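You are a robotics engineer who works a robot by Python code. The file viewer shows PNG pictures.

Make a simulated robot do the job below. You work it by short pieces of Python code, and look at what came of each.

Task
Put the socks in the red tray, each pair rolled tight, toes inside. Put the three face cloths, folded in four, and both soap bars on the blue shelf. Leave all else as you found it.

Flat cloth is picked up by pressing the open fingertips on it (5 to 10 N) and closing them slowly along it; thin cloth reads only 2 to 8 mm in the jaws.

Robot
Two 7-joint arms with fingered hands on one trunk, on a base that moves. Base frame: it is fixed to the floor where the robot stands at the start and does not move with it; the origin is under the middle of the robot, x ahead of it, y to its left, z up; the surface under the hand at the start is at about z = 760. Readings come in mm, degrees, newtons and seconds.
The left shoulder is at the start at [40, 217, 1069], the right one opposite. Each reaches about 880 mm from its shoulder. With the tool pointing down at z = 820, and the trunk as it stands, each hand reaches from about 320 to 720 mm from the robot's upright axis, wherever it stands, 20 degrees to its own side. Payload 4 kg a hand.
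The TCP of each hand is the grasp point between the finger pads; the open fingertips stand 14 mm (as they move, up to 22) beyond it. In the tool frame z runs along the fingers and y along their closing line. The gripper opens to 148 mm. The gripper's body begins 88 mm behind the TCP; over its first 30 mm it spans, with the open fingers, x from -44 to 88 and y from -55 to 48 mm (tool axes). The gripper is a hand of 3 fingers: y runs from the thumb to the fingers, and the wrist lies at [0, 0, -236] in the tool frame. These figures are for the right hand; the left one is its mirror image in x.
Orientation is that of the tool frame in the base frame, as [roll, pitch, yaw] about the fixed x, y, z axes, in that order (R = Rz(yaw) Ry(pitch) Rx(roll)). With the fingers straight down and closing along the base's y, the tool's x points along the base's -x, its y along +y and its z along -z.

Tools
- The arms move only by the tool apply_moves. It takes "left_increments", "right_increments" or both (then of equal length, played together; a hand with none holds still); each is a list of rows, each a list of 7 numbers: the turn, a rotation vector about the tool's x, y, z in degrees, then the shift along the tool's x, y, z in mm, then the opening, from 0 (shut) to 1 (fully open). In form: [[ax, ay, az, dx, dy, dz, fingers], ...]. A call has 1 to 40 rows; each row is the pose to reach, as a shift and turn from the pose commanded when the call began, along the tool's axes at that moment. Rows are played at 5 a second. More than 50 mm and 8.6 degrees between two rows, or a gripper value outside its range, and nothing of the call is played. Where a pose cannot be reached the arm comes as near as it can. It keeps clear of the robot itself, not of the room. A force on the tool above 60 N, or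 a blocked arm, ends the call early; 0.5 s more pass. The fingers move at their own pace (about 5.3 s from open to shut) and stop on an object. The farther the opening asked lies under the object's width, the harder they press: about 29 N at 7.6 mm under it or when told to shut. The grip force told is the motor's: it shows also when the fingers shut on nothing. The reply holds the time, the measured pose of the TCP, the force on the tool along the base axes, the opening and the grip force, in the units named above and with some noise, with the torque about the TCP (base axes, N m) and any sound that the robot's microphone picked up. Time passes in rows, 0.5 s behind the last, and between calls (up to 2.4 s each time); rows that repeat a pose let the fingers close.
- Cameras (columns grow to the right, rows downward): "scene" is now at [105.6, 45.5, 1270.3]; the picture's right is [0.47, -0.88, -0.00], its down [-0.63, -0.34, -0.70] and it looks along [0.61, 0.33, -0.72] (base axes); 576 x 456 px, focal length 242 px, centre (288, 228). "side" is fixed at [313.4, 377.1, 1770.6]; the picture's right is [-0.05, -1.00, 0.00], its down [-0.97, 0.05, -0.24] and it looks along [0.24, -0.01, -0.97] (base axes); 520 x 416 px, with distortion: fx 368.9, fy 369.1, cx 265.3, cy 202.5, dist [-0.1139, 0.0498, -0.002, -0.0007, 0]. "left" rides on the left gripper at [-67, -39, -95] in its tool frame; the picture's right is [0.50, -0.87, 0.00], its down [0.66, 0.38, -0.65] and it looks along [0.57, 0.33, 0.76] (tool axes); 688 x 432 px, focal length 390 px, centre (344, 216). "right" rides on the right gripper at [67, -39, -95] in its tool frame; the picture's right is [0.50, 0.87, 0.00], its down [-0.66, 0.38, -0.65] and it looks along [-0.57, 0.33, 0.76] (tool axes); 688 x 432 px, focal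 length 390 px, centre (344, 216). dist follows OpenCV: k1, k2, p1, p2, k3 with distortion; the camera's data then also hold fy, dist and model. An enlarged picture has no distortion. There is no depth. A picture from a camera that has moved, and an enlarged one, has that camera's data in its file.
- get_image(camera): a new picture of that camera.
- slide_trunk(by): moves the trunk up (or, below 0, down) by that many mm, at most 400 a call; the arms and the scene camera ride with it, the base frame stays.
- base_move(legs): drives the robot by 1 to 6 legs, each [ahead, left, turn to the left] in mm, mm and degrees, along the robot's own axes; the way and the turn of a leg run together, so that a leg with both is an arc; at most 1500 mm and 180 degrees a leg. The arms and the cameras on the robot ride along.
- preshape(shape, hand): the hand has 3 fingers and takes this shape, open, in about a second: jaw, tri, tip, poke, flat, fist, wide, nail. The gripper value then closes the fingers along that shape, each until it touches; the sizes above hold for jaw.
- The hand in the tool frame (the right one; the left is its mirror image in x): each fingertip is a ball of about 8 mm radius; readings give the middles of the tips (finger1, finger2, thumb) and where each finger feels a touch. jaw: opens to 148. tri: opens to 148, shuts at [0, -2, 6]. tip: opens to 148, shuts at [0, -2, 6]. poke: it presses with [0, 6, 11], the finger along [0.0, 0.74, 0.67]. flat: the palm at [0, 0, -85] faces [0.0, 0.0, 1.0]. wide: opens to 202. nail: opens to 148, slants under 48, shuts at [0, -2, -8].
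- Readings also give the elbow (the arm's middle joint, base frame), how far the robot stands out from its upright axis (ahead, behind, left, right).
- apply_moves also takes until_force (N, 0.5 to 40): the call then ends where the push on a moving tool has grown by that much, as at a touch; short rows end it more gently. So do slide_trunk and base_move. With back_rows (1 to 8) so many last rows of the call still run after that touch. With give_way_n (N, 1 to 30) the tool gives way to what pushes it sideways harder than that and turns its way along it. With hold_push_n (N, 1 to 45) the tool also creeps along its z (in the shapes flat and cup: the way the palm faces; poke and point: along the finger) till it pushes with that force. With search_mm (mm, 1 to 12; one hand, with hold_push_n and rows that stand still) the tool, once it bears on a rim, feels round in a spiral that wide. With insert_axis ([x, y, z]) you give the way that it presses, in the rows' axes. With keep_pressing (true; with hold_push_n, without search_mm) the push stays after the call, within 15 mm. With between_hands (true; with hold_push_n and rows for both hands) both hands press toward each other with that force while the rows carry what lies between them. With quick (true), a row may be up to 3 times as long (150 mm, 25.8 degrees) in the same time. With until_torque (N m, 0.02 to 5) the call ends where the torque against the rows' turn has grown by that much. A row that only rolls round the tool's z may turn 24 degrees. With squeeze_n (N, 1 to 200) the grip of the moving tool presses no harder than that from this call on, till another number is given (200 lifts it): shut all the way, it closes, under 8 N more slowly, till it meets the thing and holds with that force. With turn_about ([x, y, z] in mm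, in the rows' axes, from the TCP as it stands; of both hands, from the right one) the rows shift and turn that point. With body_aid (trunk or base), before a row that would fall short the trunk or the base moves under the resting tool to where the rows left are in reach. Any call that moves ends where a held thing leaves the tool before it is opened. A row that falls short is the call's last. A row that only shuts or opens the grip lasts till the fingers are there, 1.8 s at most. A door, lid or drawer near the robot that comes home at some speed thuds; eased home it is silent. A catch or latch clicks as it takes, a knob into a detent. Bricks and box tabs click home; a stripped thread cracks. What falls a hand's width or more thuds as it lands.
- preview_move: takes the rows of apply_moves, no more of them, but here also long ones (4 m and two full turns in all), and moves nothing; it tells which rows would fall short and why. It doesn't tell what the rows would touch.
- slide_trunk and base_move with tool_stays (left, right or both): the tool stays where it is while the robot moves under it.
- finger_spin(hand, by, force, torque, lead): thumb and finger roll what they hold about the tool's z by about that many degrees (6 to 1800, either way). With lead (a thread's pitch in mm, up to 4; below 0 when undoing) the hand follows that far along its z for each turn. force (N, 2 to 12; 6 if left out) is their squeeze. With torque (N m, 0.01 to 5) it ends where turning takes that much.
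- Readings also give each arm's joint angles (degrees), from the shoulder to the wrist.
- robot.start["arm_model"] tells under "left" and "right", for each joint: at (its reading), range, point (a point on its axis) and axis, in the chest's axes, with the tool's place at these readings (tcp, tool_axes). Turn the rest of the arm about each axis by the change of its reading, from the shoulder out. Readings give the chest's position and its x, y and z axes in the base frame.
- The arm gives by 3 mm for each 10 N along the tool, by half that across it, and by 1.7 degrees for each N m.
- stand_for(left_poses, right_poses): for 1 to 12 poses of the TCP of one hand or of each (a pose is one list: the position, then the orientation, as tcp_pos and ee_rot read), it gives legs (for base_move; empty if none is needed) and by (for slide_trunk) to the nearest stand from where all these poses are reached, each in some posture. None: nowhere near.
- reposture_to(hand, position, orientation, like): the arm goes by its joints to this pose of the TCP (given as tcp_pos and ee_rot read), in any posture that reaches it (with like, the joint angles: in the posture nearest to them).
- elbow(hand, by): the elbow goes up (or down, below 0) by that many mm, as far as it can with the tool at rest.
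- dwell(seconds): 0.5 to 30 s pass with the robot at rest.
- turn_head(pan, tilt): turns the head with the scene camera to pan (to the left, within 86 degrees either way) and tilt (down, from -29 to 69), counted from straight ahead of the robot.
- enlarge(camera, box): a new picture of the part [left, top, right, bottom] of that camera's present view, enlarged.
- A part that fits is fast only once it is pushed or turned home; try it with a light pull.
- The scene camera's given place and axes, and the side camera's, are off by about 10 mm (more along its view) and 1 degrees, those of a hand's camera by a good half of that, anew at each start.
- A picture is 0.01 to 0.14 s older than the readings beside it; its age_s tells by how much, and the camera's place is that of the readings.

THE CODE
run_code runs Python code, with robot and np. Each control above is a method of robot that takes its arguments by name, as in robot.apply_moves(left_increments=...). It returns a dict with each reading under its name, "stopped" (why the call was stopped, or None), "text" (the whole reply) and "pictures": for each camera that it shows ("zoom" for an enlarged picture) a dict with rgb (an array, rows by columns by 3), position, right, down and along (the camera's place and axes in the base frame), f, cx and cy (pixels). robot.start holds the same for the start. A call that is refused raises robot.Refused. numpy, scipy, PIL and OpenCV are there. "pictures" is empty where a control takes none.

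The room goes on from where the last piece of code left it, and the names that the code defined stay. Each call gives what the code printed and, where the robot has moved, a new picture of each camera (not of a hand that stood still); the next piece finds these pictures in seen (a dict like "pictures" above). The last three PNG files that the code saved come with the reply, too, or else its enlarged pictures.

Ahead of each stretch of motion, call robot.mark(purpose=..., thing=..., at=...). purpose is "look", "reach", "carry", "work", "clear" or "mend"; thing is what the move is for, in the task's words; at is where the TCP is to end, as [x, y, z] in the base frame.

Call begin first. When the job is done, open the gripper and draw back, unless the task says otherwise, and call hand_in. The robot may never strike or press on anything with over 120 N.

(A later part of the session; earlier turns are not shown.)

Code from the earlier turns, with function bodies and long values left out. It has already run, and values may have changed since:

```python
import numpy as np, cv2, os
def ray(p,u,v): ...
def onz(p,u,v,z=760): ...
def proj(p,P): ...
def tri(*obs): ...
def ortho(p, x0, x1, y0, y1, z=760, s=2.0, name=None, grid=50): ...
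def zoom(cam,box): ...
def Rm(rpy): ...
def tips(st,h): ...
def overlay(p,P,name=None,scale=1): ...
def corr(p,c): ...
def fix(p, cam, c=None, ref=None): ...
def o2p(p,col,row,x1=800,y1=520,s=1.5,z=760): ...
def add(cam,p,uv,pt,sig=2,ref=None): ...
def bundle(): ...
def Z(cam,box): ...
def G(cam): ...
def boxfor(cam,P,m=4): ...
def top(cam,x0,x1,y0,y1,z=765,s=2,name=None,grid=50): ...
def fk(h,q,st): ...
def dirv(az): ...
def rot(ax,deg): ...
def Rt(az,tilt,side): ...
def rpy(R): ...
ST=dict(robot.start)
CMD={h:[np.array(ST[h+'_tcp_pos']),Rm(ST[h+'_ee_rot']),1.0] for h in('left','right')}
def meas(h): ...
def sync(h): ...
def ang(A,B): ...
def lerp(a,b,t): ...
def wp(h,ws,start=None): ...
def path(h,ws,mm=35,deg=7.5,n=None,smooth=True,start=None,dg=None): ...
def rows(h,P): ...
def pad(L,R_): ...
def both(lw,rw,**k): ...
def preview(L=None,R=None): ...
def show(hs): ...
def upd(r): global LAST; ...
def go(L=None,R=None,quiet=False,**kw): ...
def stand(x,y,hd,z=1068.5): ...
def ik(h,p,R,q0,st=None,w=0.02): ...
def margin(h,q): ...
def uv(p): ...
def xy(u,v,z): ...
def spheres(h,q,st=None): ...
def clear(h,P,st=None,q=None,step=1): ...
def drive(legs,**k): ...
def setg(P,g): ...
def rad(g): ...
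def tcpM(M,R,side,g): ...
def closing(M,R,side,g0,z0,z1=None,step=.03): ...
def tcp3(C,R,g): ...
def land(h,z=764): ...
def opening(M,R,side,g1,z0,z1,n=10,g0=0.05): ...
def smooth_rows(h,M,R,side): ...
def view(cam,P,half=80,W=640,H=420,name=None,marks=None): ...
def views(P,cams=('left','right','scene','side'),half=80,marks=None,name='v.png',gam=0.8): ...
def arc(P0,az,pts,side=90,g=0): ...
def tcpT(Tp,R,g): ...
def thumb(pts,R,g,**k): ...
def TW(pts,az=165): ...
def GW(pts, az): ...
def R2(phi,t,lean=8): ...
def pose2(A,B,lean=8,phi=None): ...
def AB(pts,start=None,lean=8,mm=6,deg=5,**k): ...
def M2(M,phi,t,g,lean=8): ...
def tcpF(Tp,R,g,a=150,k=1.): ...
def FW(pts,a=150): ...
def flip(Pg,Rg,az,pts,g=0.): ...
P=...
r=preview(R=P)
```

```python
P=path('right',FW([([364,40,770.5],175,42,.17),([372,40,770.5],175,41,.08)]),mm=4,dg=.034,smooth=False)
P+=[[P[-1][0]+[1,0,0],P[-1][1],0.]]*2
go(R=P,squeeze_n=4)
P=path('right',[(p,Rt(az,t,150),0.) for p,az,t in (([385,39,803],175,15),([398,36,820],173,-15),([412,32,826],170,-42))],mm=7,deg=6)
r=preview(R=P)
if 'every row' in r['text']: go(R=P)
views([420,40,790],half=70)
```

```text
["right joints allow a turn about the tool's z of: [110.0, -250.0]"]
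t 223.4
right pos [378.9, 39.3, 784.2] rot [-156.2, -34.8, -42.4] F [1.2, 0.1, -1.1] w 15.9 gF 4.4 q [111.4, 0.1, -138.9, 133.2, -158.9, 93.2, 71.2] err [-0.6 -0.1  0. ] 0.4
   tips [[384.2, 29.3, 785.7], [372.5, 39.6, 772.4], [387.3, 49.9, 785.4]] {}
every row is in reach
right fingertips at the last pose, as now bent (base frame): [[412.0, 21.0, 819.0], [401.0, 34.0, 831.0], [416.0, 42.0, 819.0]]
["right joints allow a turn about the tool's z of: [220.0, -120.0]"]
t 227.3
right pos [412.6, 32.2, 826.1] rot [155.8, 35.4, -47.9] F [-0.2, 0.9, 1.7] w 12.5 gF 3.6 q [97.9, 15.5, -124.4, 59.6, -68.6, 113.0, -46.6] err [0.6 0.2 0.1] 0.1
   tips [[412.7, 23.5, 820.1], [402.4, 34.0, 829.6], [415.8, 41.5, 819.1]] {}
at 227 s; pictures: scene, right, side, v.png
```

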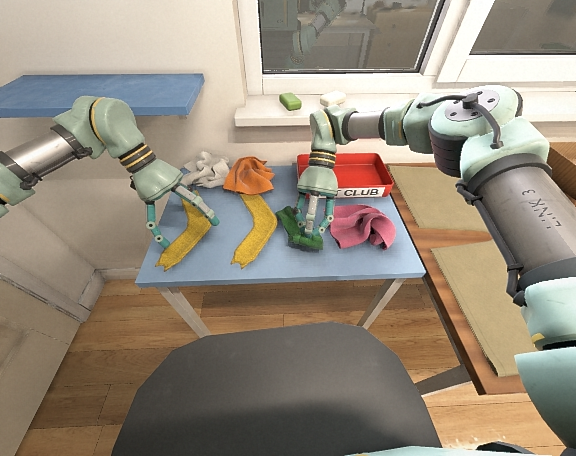

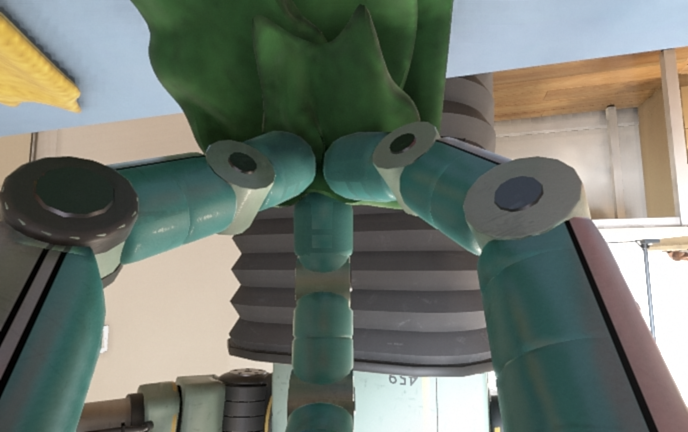

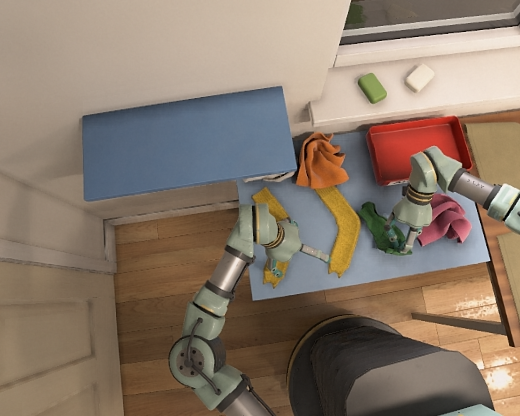

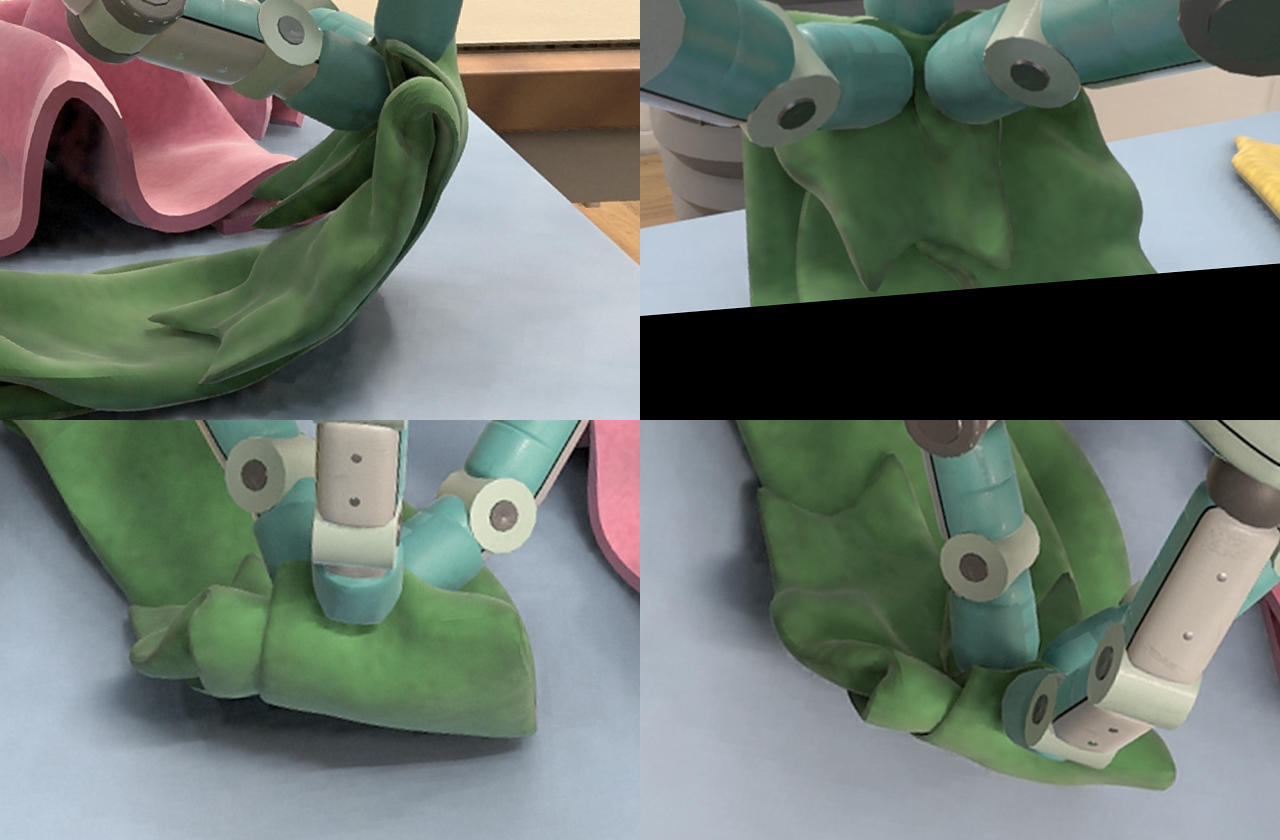

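```python
robot.mark(purpose='work',thing='green socks',at=[305,46,780])
P=path('right',[(p,Rt(az,t,150),0.) for p,az,t in (([385,37,815],173,-5),([345,42,795],175,28),([302,46,779],175,43))],mm=10,deg=6.5)
r=preview(R=P)
if 'every row' in r['text']: go(R=P)
views([335,45,775],half=80)
```

```text
every row is in reach
right fingertips at the last pose, as now bent (base frame): [[308.0, 36.0, 780.0], [297.0, 46.0, 769.0], [310.0, 54.0, 779.0]]
["right joints allow a turn about the tool's z of: [90.0, -30.0]"]
t 231.1
right pos [301.4, 45.3, 778.5] rot [-155.1, -36.2, -43.2] F [1.7, 0.2, -1.3] w 12.5 gF 4.5 q [109.9, -14.3, -138.0, 141.5, -159.0, 104.4, 85.4] err [-0.6 -0.7 -0.5] 0.1
   tips [[306.8, 36.2, 779.6], [296.2, 45.4, 768.9], [308.4, 54.6, 778.7]] {}
at 231 s; pictures: scene, right, side, v.png
```

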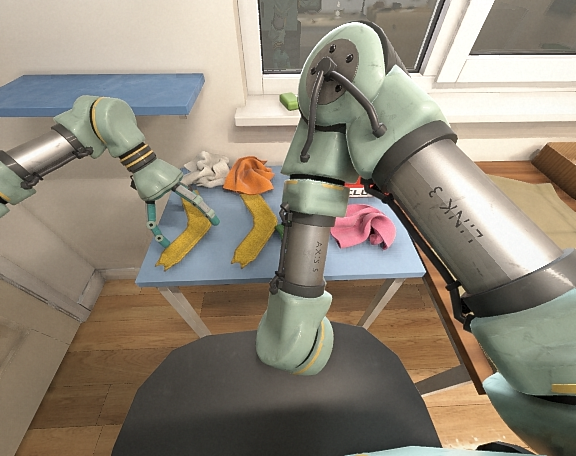

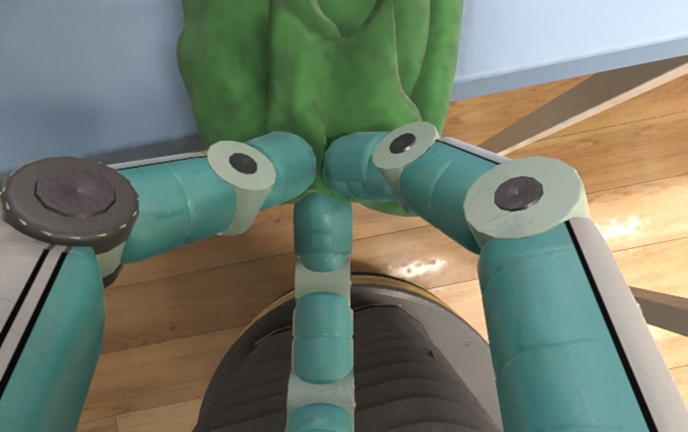

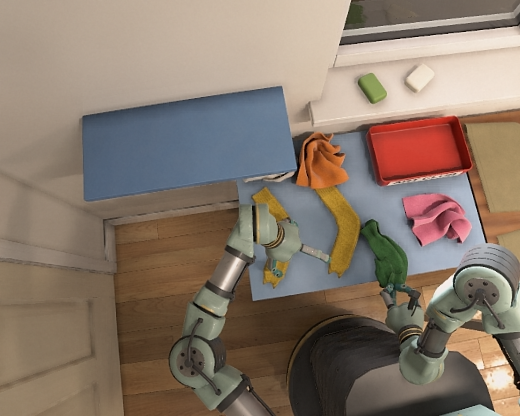

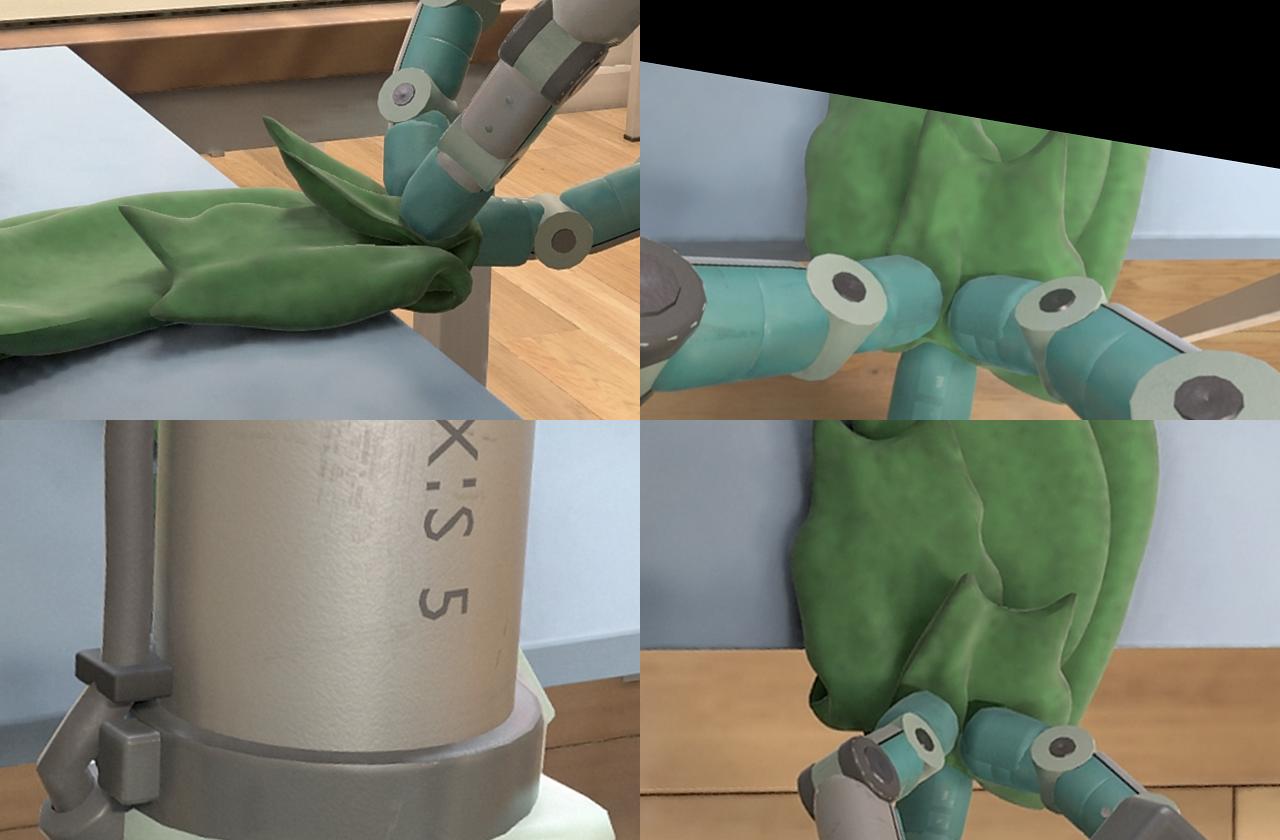

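```python
import inspect
print(CMD)
print({k:v for k,v in ST.items() if k not in('pictures','text')})
views([330,50,775],half=90)
```

```text
{'left': [array([407.1, 300. , 849.5]), array([[ 0.19571048, -0.96597027, -0.16911193],
       [-0.89014231, -0.1026205 , -0.44397713],
       [ 0.41151436,  0.23742466, -0.87993492]]), np.float64(0.9)], 'right': [array([302.,  46., 779.]), array([[ 0.58738285, -0.43976443,  0.67940315],
       [-0.55329926, -0.83085908, -0.05944007],
       [ 0.59062791, -0.34099918, -0.7313537 ]]), np.float64(0.0)]}
{'stopped': None, 't': 231.1, 'left_tcp_pos': [406.9, 299.8, 849.9], 'left_ee_rot': [164.9, -24.3, -77.6], 'left_force': [0.0, -0.2, 0.3], 'left_ft_torque': [0.06, -0.03, -0.02], 'left_grip_width': 131.9, 'left_grip_force': 0.1, 'left_shape': 'jaw', 'left_fingertips': [[-64.0, 37.4, 6.1], [64.6, 37.5, 5.9], [0.2, -74.8, 5.5]], 'left_joint angles': [83.8, 37.8, -80.3, 79.5, -103.1, 108.6, 6.2], 'left_elbow': [189.0, 519.0, 1041.0], 'right_tcp_pos': [301.4, 45.3, 778.5], 'right_ee_rot': [-155.1, -36.2, -43.2], 'right_force': [1.7, 0.2, -1.3], 'right_ft_torque': [0.01, 0.04, -0.1], 'right_grip_width': 12.5, 'right_grip_force': 4.5, 'right_shape': 'jaw', 'right_fingertips': [[8.8, 4.8, 3.4], [-8.8, 5.5, 3.5], [-0.9, -10.9, 4.1]], 'right_joint angles': [109.9, -14.3, -138.0, 141.5, -159.0, 104.4, 85.4], 'right_elbow': [310.0, 9.0, 1167.0], 'trunk travel left (down, up)': [-239.0, 267.0], 'robot x, y, heading': [-78.8, 50.6, 10.2], 'stands out': [630.0, 280.0, 490.0, 280.0], 'chest position': [-73.4, 50.2, 1068.0], 'chest axes': [[0.9845, 0.1754, -0.0046], [-0.1754, 0.9845, -0.0013], [0.0043, 0.0021, 1.0]], 'head pan, tilt': [-6.0, 50.1], 'arm_model': {'left': {'at': [131.92, 79.46, -104.34, 121.71, -122.48, 139.33, -98.68], 'range': [[-66.0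, 170.0], [-23.0, 147.0], [-147.0, 147.0], [2.0, 144.0], [-164.0, 164.0], [-164.0, 164.0], [-172.0, 172.0]], 'point': [[35.8, 144.6, 1.2], [35.8, 214.7, 1.3], [50.6, 322.4, 15.0], [111.5, 568.4, 60.5], [188.4, 531.3, 99.4], [315.2, 405.1, 160.2], [315.5, 405.2, 105.2]], 'axis': [[0.0, -1.0, -0.0017], [-0.671, -0.0013, 0.7415], [-0.1356, -0.9829, -0.1244], [0.4695, 0.0468, -0.8817], [-0.6709, 0.6681, -0.3217], [-0.1346, 0.8548, 0.5011], [-0.007, -0.0022, 1.0]], 'slides': [False, False, False, False, False, False, False], 'tcp': [316.8, 405.6, -75.5], 'tool_axes': [[-1.0, -0.0005, -0.007], [-0.0005, 1.0, 0.0022], [0.007, 0.0022, -1.0]]}, 'right': {'at': [99.7, 15.62, -92.2, 85.97, -116.81, 110.87, 124.29], 'range': [[-66.0, 170.0], [-23.0, 147.0], [-147.0, 147.0], [2.0, 144.0], [-164.0, 164.0], [-164.0, 164.0], [-172.0, 172.0]], 'point': [[35.8, -148.2, 0.7], [35.8, -218.4, 0.6], [139.7, -247.9, 18.7], [390.4, -287.9, 61.4], [448.3, -214.4, 68.3], [512.1, -36.7, 72.4], [512.4, -36.5, 17.4]], 'axis': [[0.0, -1.0, -0.0017], [0.1724, 0.0017, -0.985], [0.9486, -0.2696, 0.1656], [-0.1621, 0.0353, 0.9861], [0.3376, 0.941, 0.0218], [-0.4844, 0.7169, -0.5013], [0.0065, 0.0028, -1.0]], 'slides': [False, False, False, False, False, False, False], 'tcp': [513.6, -36.0, -163.3], 'tool_axes': [[-1.0, 0.0003, -0.0065], [0.0003, 1.0, 0.0028], [0.0065, 0.0028, -1.0]]}}, "left joints allow a turn about the tool's z of": [210.0, -170.0], "right joints allow a turn about the tool's z of": [90.0, -30.0], 'stopped in row 8 (left hand)': "the force on the tool changed by as much as was asked; the commanded pose now lies on the row's line, as far along as the tool got", 'stopped in row 4 (left hand)': 'the held thing left the tool; the commanded pose is now the measured one', 'left_touch': [None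, [5.4, 6.3, 16.7], None], 'right_touch': [None, None, [4.5, -14.4, 13.1]], 'left_mean force': [0.12, -0.15, 0.24], 'right_mean force': [1.09, -0.02, -1.22], 'stopped in row 12 (right hand)': 'the held thing left the tool; the commanded pose is now the measured one'}
at 231 s; pictures: v.png
```

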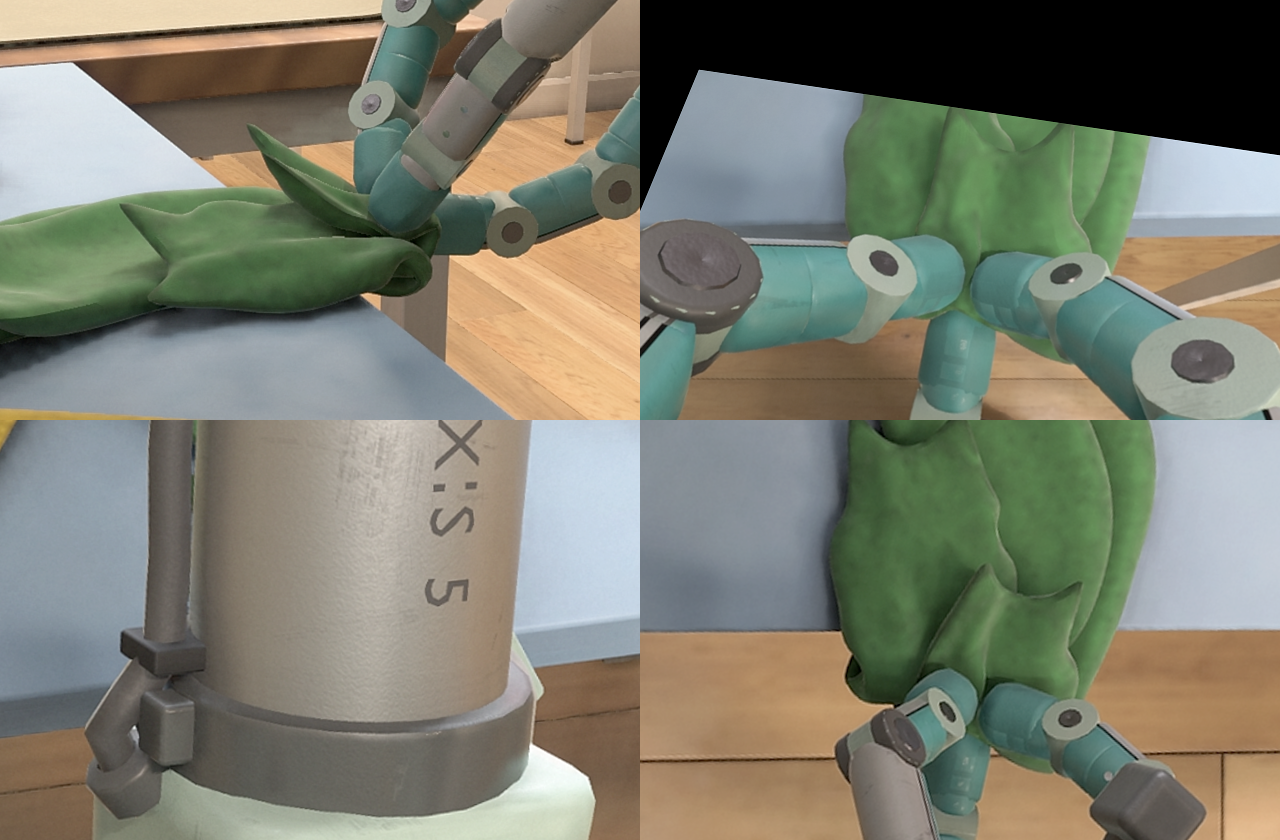

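```python
im,p=top('side',250,800,-280,450,z=765,s=1.6,name='t.png')
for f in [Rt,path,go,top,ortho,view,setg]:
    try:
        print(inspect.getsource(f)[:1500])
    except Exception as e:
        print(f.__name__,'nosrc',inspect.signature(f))
views([390,60,775],half=140)
```

```text
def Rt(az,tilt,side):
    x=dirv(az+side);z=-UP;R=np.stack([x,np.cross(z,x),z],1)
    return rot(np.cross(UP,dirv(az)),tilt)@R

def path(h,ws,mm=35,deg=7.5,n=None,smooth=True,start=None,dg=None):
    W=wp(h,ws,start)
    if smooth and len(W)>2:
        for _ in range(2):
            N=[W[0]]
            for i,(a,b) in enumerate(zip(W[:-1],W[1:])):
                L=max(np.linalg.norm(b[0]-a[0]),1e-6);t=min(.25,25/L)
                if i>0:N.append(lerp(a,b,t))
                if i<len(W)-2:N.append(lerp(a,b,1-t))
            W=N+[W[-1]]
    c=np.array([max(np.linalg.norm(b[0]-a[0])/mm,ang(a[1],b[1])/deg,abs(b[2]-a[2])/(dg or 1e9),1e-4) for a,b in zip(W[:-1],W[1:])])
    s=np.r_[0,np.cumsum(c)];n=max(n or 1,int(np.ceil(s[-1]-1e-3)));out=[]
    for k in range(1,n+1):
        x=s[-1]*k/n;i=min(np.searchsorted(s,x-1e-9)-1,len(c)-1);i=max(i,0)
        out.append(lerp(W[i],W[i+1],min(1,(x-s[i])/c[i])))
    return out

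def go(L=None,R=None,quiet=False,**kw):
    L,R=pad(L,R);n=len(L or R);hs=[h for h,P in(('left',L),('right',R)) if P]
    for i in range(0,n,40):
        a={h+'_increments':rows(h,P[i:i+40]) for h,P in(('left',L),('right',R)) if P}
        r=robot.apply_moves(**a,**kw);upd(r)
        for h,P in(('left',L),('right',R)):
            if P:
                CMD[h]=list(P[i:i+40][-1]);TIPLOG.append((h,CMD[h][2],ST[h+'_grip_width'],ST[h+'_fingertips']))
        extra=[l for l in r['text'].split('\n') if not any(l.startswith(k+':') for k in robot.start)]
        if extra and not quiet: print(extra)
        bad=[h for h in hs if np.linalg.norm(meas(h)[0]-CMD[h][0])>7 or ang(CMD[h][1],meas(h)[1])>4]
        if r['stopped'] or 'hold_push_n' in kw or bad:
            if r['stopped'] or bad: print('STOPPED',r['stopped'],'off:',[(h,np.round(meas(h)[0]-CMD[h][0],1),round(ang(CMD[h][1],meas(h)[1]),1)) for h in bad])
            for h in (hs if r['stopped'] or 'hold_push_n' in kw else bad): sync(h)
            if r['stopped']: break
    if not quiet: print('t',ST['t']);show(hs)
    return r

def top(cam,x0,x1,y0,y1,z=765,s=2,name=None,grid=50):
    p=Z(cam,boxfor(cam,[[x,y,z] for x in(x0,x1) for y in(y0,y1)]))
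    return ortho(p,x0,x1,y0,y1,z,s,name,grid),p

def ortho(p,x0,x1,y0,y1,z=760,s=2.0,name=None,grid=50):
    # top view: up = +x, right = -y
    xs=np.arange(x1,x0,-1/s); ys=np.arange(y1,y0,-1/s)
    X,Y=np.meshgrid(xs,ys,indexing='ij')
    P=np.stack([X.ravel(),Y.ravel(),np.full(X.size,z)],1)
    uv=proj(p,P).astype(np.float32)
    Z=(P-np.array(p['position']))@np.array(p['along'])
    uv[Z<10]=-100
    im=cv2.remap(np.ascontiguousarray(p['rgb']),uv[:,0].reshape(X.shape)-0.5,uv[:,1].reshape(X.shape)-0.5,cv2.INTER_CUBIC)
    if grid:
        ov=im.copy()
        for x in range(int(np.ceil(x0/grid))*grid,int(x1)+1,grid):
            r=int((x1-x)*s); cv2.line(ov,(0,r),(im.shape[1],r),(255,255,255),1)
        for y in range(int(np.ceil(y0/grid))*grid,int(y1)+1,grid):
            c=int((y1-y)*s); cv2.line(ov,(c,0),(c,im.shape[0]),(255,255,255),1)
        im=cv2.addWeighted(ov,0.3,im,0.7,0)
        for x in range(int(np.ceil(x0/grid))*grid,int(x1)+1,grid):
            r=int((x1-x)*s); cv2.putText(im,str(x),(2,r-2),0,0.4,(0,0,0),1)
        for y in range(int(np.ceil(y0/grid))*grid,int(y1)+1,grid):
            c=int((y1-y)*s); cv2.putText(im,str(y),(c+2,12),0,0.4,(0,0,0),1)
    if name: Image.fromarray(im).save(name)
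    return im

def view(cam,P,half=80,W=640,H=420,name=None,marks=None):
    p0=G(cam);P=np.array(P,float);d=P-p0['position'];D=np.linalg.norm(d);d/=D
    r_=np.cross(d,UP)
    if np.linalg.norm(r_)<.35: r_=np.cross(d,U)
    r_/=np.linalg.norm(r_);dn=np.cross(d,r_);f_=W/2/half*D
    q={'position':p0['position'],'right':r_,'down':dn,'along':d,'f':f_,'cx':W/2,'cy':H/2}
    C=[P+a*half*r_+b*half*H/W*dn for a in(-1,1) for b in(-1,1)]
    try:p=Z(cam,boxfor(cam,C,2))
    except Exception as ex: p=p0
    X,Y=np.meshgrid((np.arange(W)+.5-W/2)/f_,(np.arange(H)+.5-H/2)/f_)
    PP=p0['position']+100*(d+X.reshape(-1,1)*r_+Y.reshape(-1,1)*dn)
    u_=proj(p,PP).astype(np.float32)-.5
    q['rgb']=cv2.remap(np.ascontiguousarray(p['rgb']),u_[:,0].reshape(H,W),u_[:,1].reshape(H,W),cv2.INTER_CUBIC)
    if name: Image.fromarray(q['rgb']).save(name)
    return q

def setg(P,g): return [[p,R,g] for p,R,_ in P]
at 231 s; pictures: t.png, v.png
```

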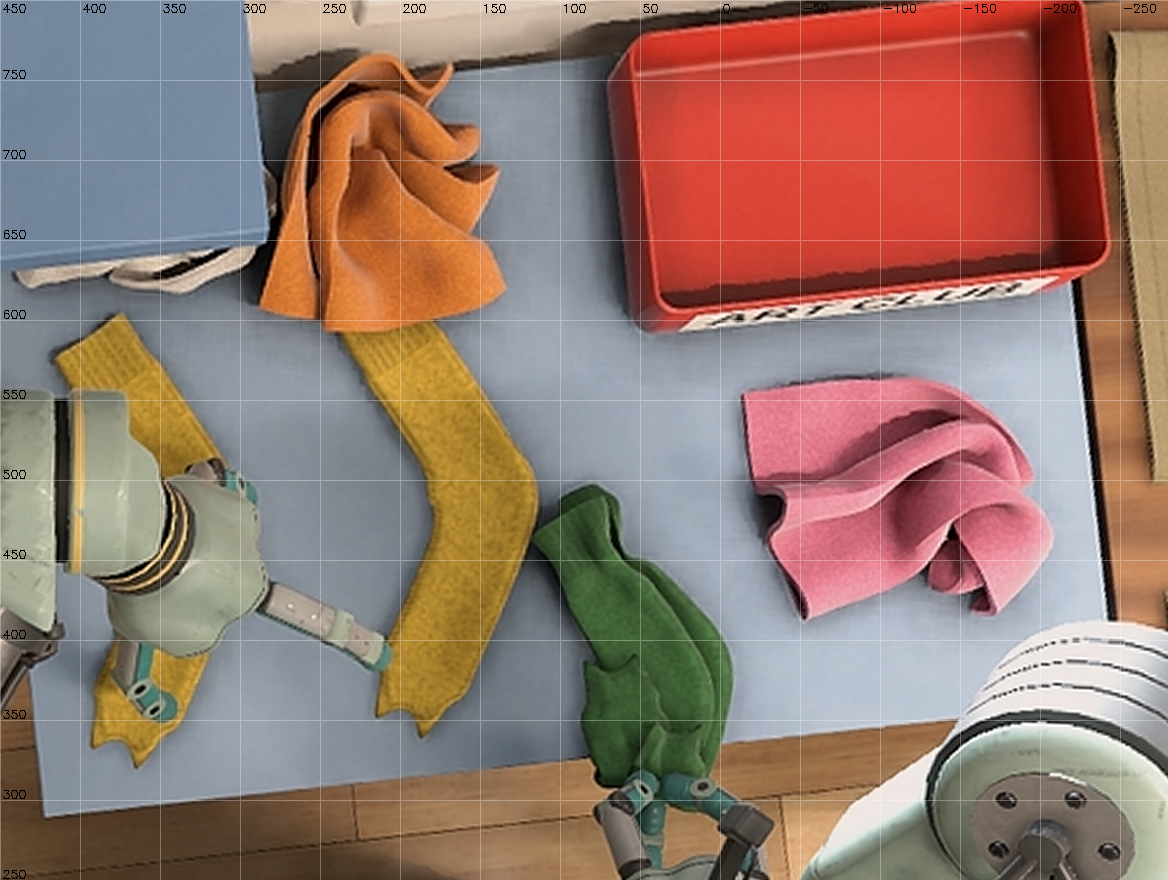

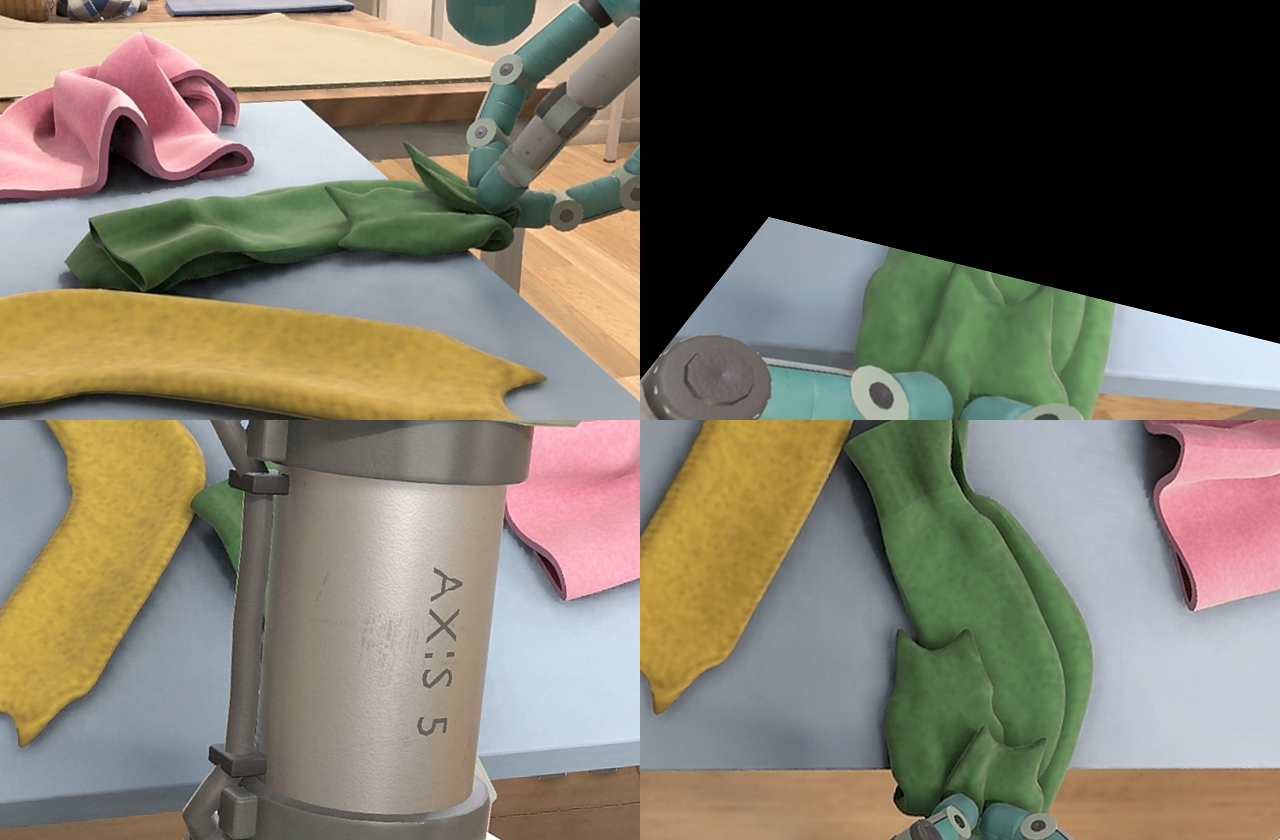

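```python
T=tips(ST,'right');print(T.round(1))
az=178
W=FW([([289,45,764],176,43,.2),([290,44,749],az,43,.42),([303,44,742],az,43,.52),([317,44,744],az,43,.52)])
P=path('right',W,mm=7,dg=.045)
print(len(P))
for p,R,g in P[::2]:
    tp=[p+R@np.array([rad(g)*np.cos(np.radians(a)),rad(g)*np.sin(np.radians(a)),6]) for a in(30,150,-90)]
    print(round(g,2),np.round(tp).tolist())
preview(R=P)
```

```text
[[306.8  36.2 779.6]
 [296.2  45.4 768.9]
 [308.4  54.6 778.7]]
14
0.04 [[309.0, 35.0, 780.0], [298.0, 46.0, 768.0], [311.0, 55.0, 780.0]]
0.13 [[311.0, 29.0, 784.0], [293.0, 45.0, 766.0], [314.0, 59.0, 784.0]]
0.22 [[315.0, 22.0, 787.0], [290.0, 45.0, 762.0], [318.0, 64.0, 787.0]]
0.31 [[322.0, 16.0, 788.0], [290.0, 45.0, 756.0], [325.0, 70.0, 788.0]]
0.4 [[331.0, 10.0, 789.0], [291.0, 44.0, 750.0], [334.0, 75.0, 789.0]]
0.48 [[345.0, 4.0, 789.0], [298.0, 44.0, 745.0], [348.0, 80.0, 789.0]]
0.52 [[360.0, 2.0, 791.0], [310.0, 44.0, 743.0], [363.0, 82.0, 791.0]]
every row is in reach
right fingertips at the last pose, as now bent (base frame): [[353.0, 33.0, 781.0], [341.0, 43.0, 771.0], [354.0, 52.0, 781.0]]
at 231 s; pictures: scene, side
```

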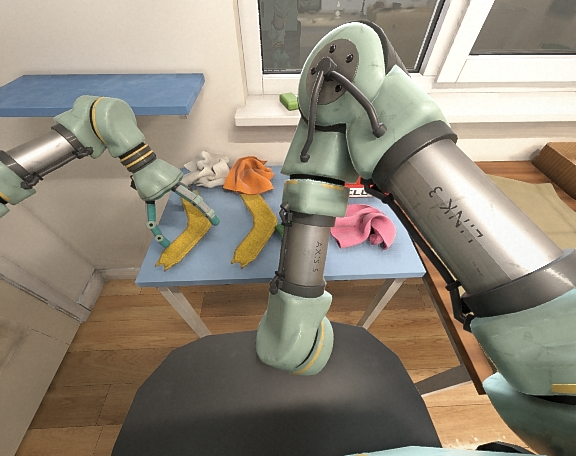

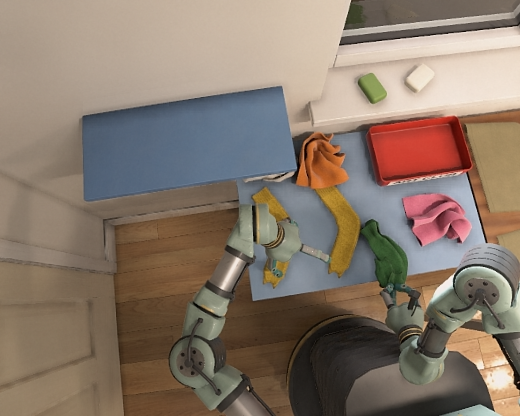

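```python
P=path('right',W,mm=7,dg=.036)
robot.mark(purpose='reach',thing='green socks',at=P[-1][0].round().tolist())
go(R=P);print(tips(ST,'right').round(1))
views([335,45,770],half=90)
```

```text
["right joints allow a turn about the tool's z of: [100.0, -260.0]"]
t 235.2
right pos [346.7, 42.6, 780.0] rot [-155.2, -36.2, -40.0] F [0.9, 0.1, -1.2] w 76.0 gF 0.2 q [112.2, -8.2, -142.4, 138.1, -162.3, 95.7, 80.5] err [-0.2 -0.4 -0.1] 0.2
   tips [[366.7, 2.9, 791.2], [316.8, 43.4, 743.9], [368.7, 81.7, 790.8]] {}
[[366.7   2.9 791.2]
 [316.8  43.4 743.9]
 [368.7  81.7 790.8]]
at 235 s; pictures: scene, right, side, v.png
```

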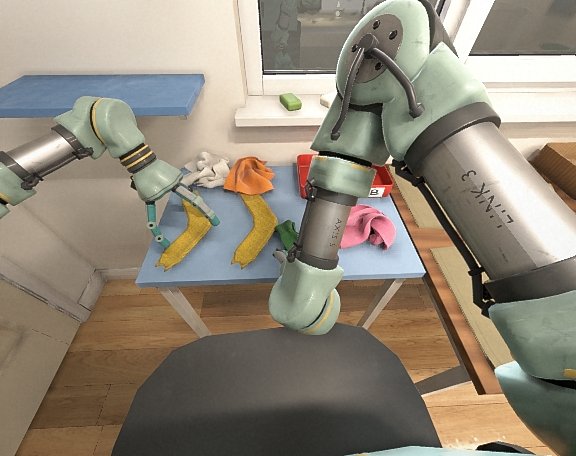

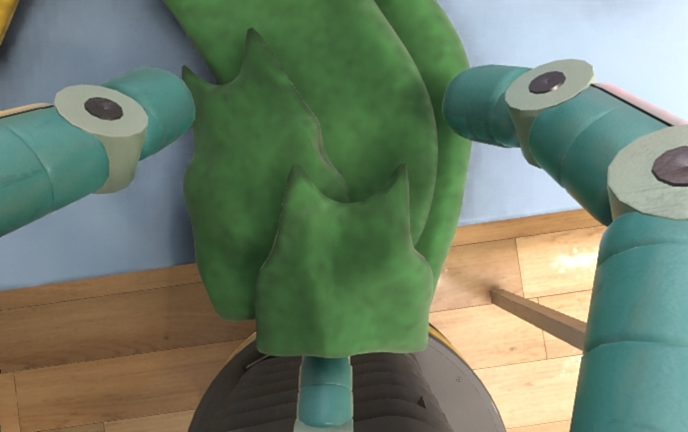

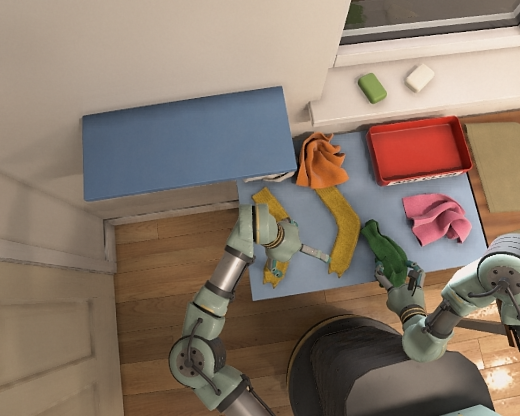

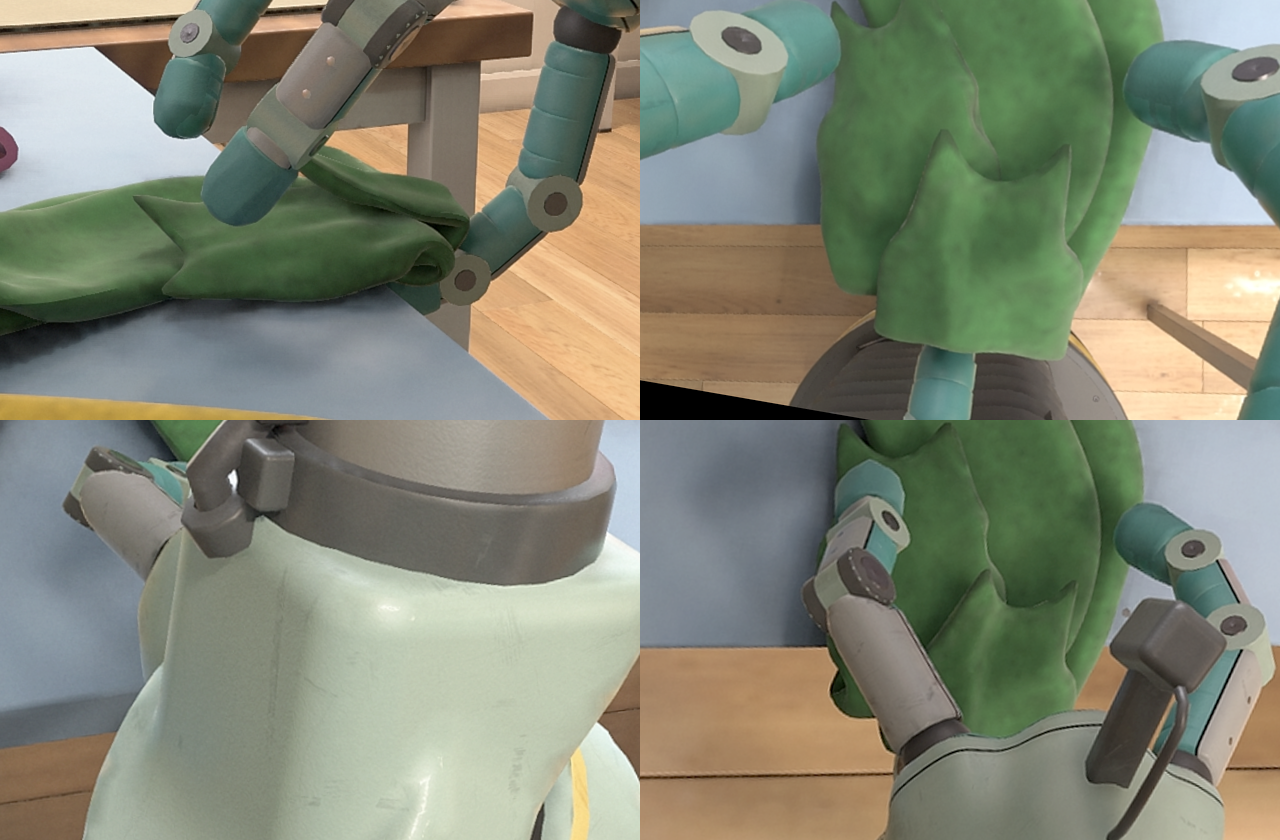

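```python
W=FW([([317,45,757],178,43,.48),([320,46,769],178,43,.40),([324,46,777],178,43,.28),([326,46,779],178,43,.15),([326,46,779],178,43,.08)])
P=path('right',W,mm=7,dg=.033)
P+=[[P[-1][0],P[-1][1],0.]]*3
robot.mark(purpose='reach',thing='green socks',at=P[-1][0].round().tolist())
go(R=P,squeeze_n=4);print(tips(ST,'right').round(1))
views([340,45,780],half=90)
```

```text
['left_mean force: [0.2, 0.05, 0.31]', 'right_mean force: [1.51, -0.53, -0.77]', "right joints allow a turn about the tool's z of: [100.0, -260.0]"]
t 240.5
right pos [331.3, 45.0, 792.9] rot [-155.1, -36.2, -40.0] F [1.6, -0.4, -0.3] w 13.6 gF 4.1 q [113.6, -9.3, -139.6, 140.7, -160.4, 98.0, 81.1] err [-0.8 -0.8  0. ] 0.2
   tips [[338.8, 34.2, 794.2], [326.0, 45.1, 781.7], [340.7, 56.5, 794.5]] {}
[[338.8  34.2 794.2]
 [326.   45.1 781.7]
 [340.7  56.5 794.5]]
at 241 s; pictures: scene, right, side, v.png
```

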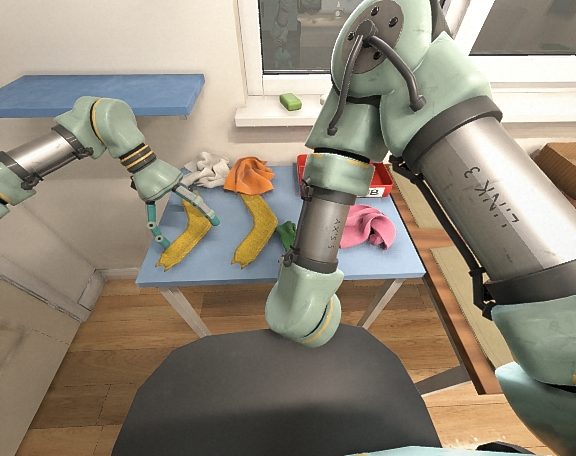

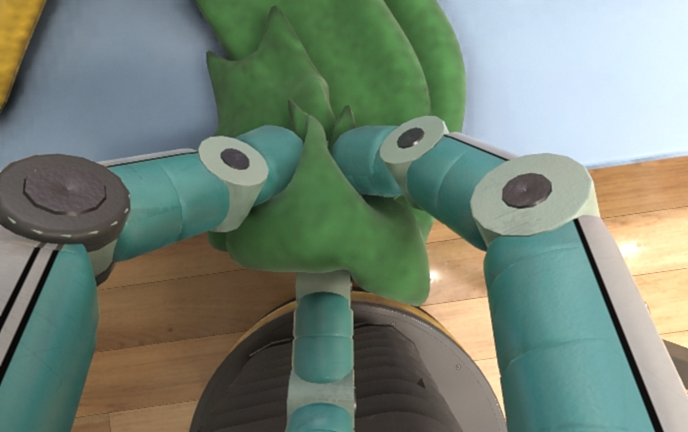

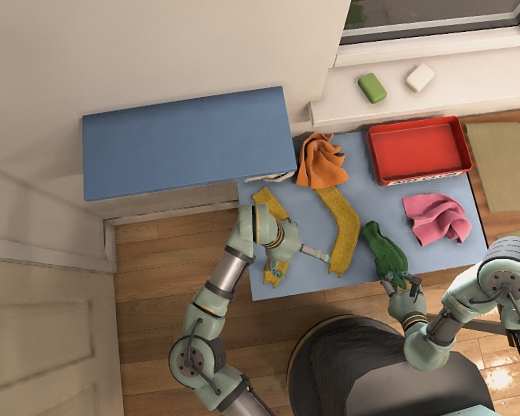

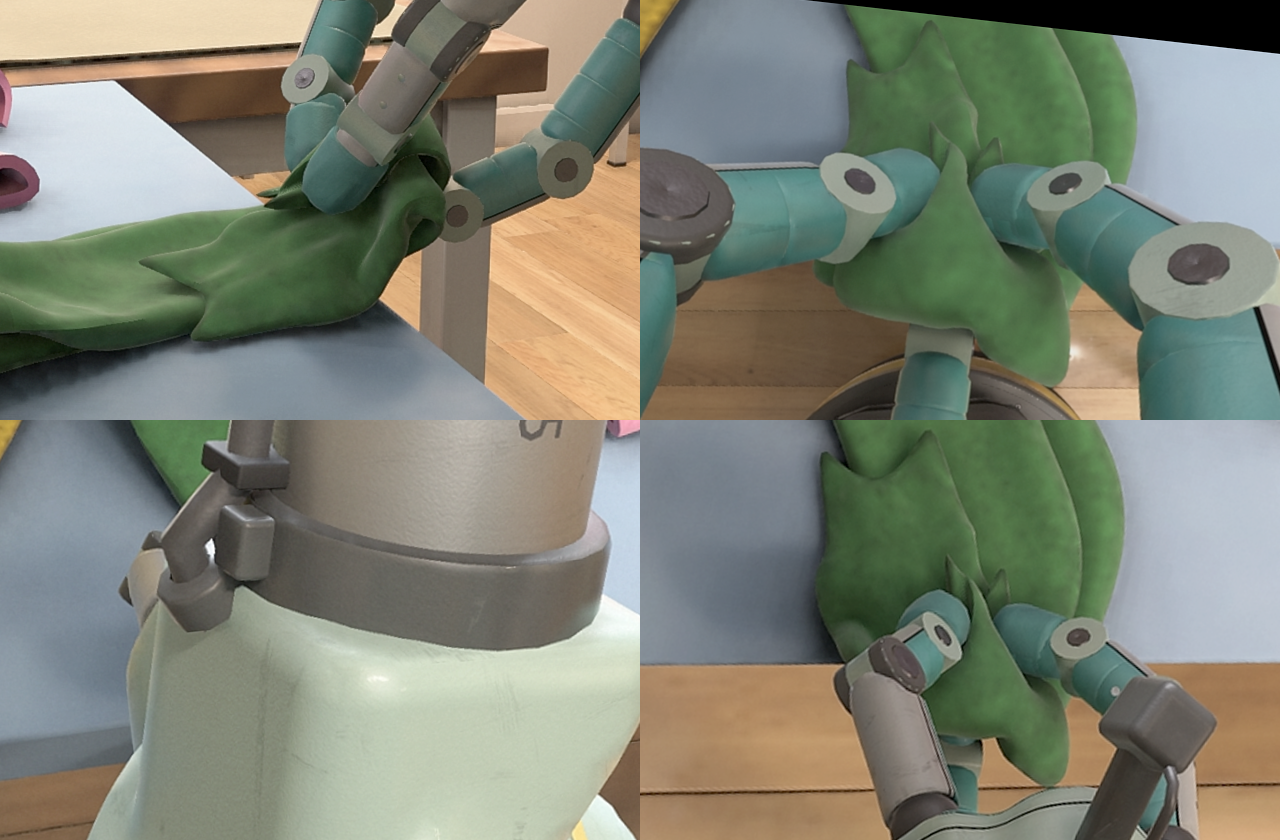

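```python
W=[([337,46,800],Rt(180,20,150),0),([347,47,803],Rt(182,-5,150),0),([359,48,801],Rt(184,-25,150),0),([370,49,794],Rt(185,-42,150),0)]
P=path('right',W,mm=10,deg=6.5)
r=preview(R=P);clear('right',P)
if 'every row' in r['text']:
    robot.mark(purpose='work',thing='green socks',at=P[-1][0].round().tolist())
    go(R=P);print(tips(ST,'right').round(1))
views([365,45,780],half=90)
```

```text
every row is in reach
right fingertips at the last pose, as now bent (base frame): [[373.0, 38.0, 787.0], [358.0, 47.0, 798.0], [371.0, 61.0, 786.0]]
right clear {'table': (26, 'cam', 13)} jmargin 6 ikerr 0.0 q [  96.   10. -126.   63.  -72.  111.  -52.]
["right joints allow a turn about the tool's z of: [230.0, -120.0]"]
t 244.0
right pos [370.4, 48.6, 794.0] rot [155.9, 35.3, -32.6] F [-0.9, 0.5, 2.3] w 10.7 gF 3.5 q [96.8, 10.2, -126.6, 65.6, -70.5, 109.4, -51.3] err [ 0.4 -0.4  0. ] 0.2
   tips [[371.9, 38.0, 785.6], [357.0, 48.0, 798.2], [370.6, 59.1, 786.0]] {}
[[371.9  38.  785.6]
 [357.   48.  798.2]
 [370.6  59.1 786. ]]
at 244 s; pictures: scene, right, side, v.png
```

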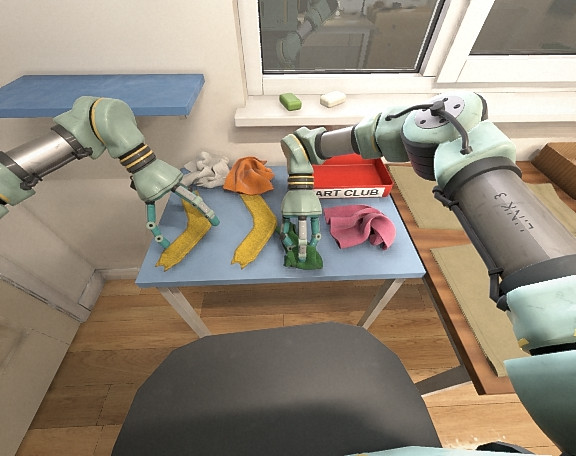

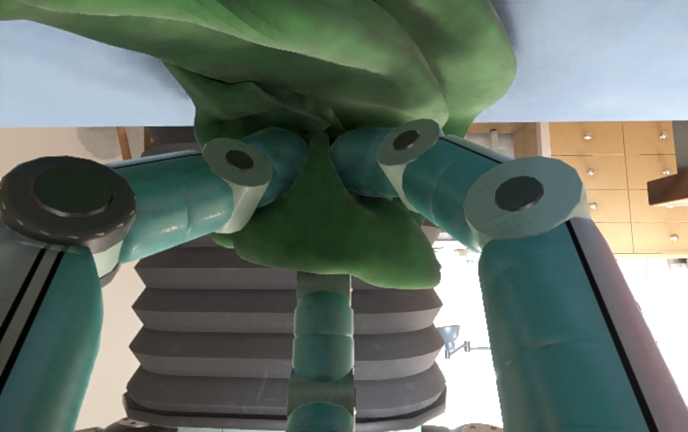

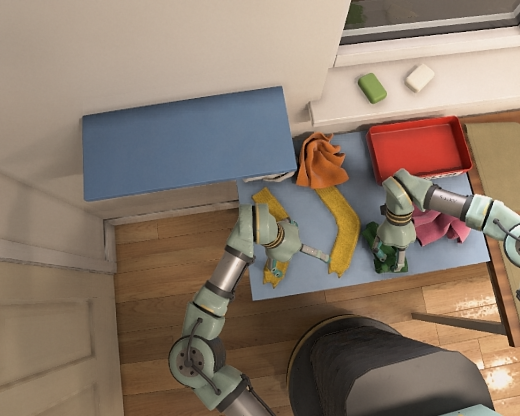

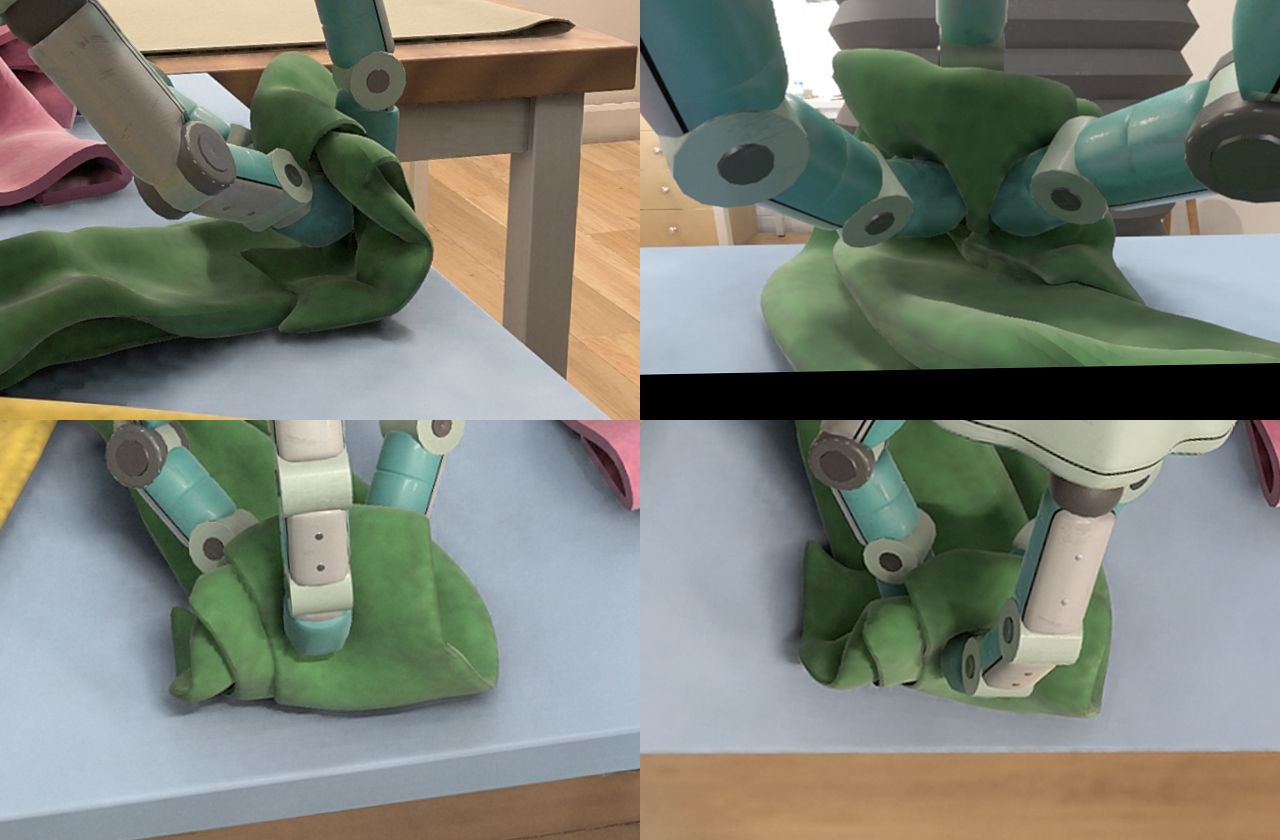

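```python
W=FW([([359,48,806],185,-42,.2),([365,48,813],185,-34,.35),([374,48,812],186,-21,.5),([380,48,801],187,-9,.53),([381,48,788],188,2,.53)])
P=path('right',W,mm=7,deg=5,dg=.036)
print(len(P))
r=preview(R=P);clear('right',P)
if 'every row' in r['text']:
    robot.mark(purpose='work',thing='green socks',at=P[-1][0].round().tolist())
    go(R=P);print(tips(ST,'right').round(1))
views([380,45,775],half=90)
```

```text
19
every row is in reach
right fingertips at the last pose, as now bent (base frame): [[435.0, 45.0, 791.0], [415.0, 53.0, 789.0], [432.0, 65.0, 791.0]]
right clear {'table': (26, 'cam', 0)} jmargin 19 ikerr 0.0 q [ 108.   17. -125.   98.  -96.   69.   -5.]
["right joints allow a turn about the tool's z of: [180.0, -160.0]"]
t 248.4
right pos [427.7, 54.0, 795.8] rot [-179.0, -1.8, -21.9] F [0.2, 0.2, 0.7] w 77.4 gF 0.1 q [109.1, 17.7, -125.5, 99.5, -96.0, 68.8, -3.8] err [ 0.2 -0.5  0.2] 0.1
   tips [[456.1, 16.5, 790.7], [382.4, 47.7, 787.7], [446.1, 98.1, 790.5]] {}
[[456.1  16.5 790.7]
 [382.4  47.7 787.7]
 [446.1  98.1 790.5]]
at 248 s; pictures: scene, right, side, v.png
```

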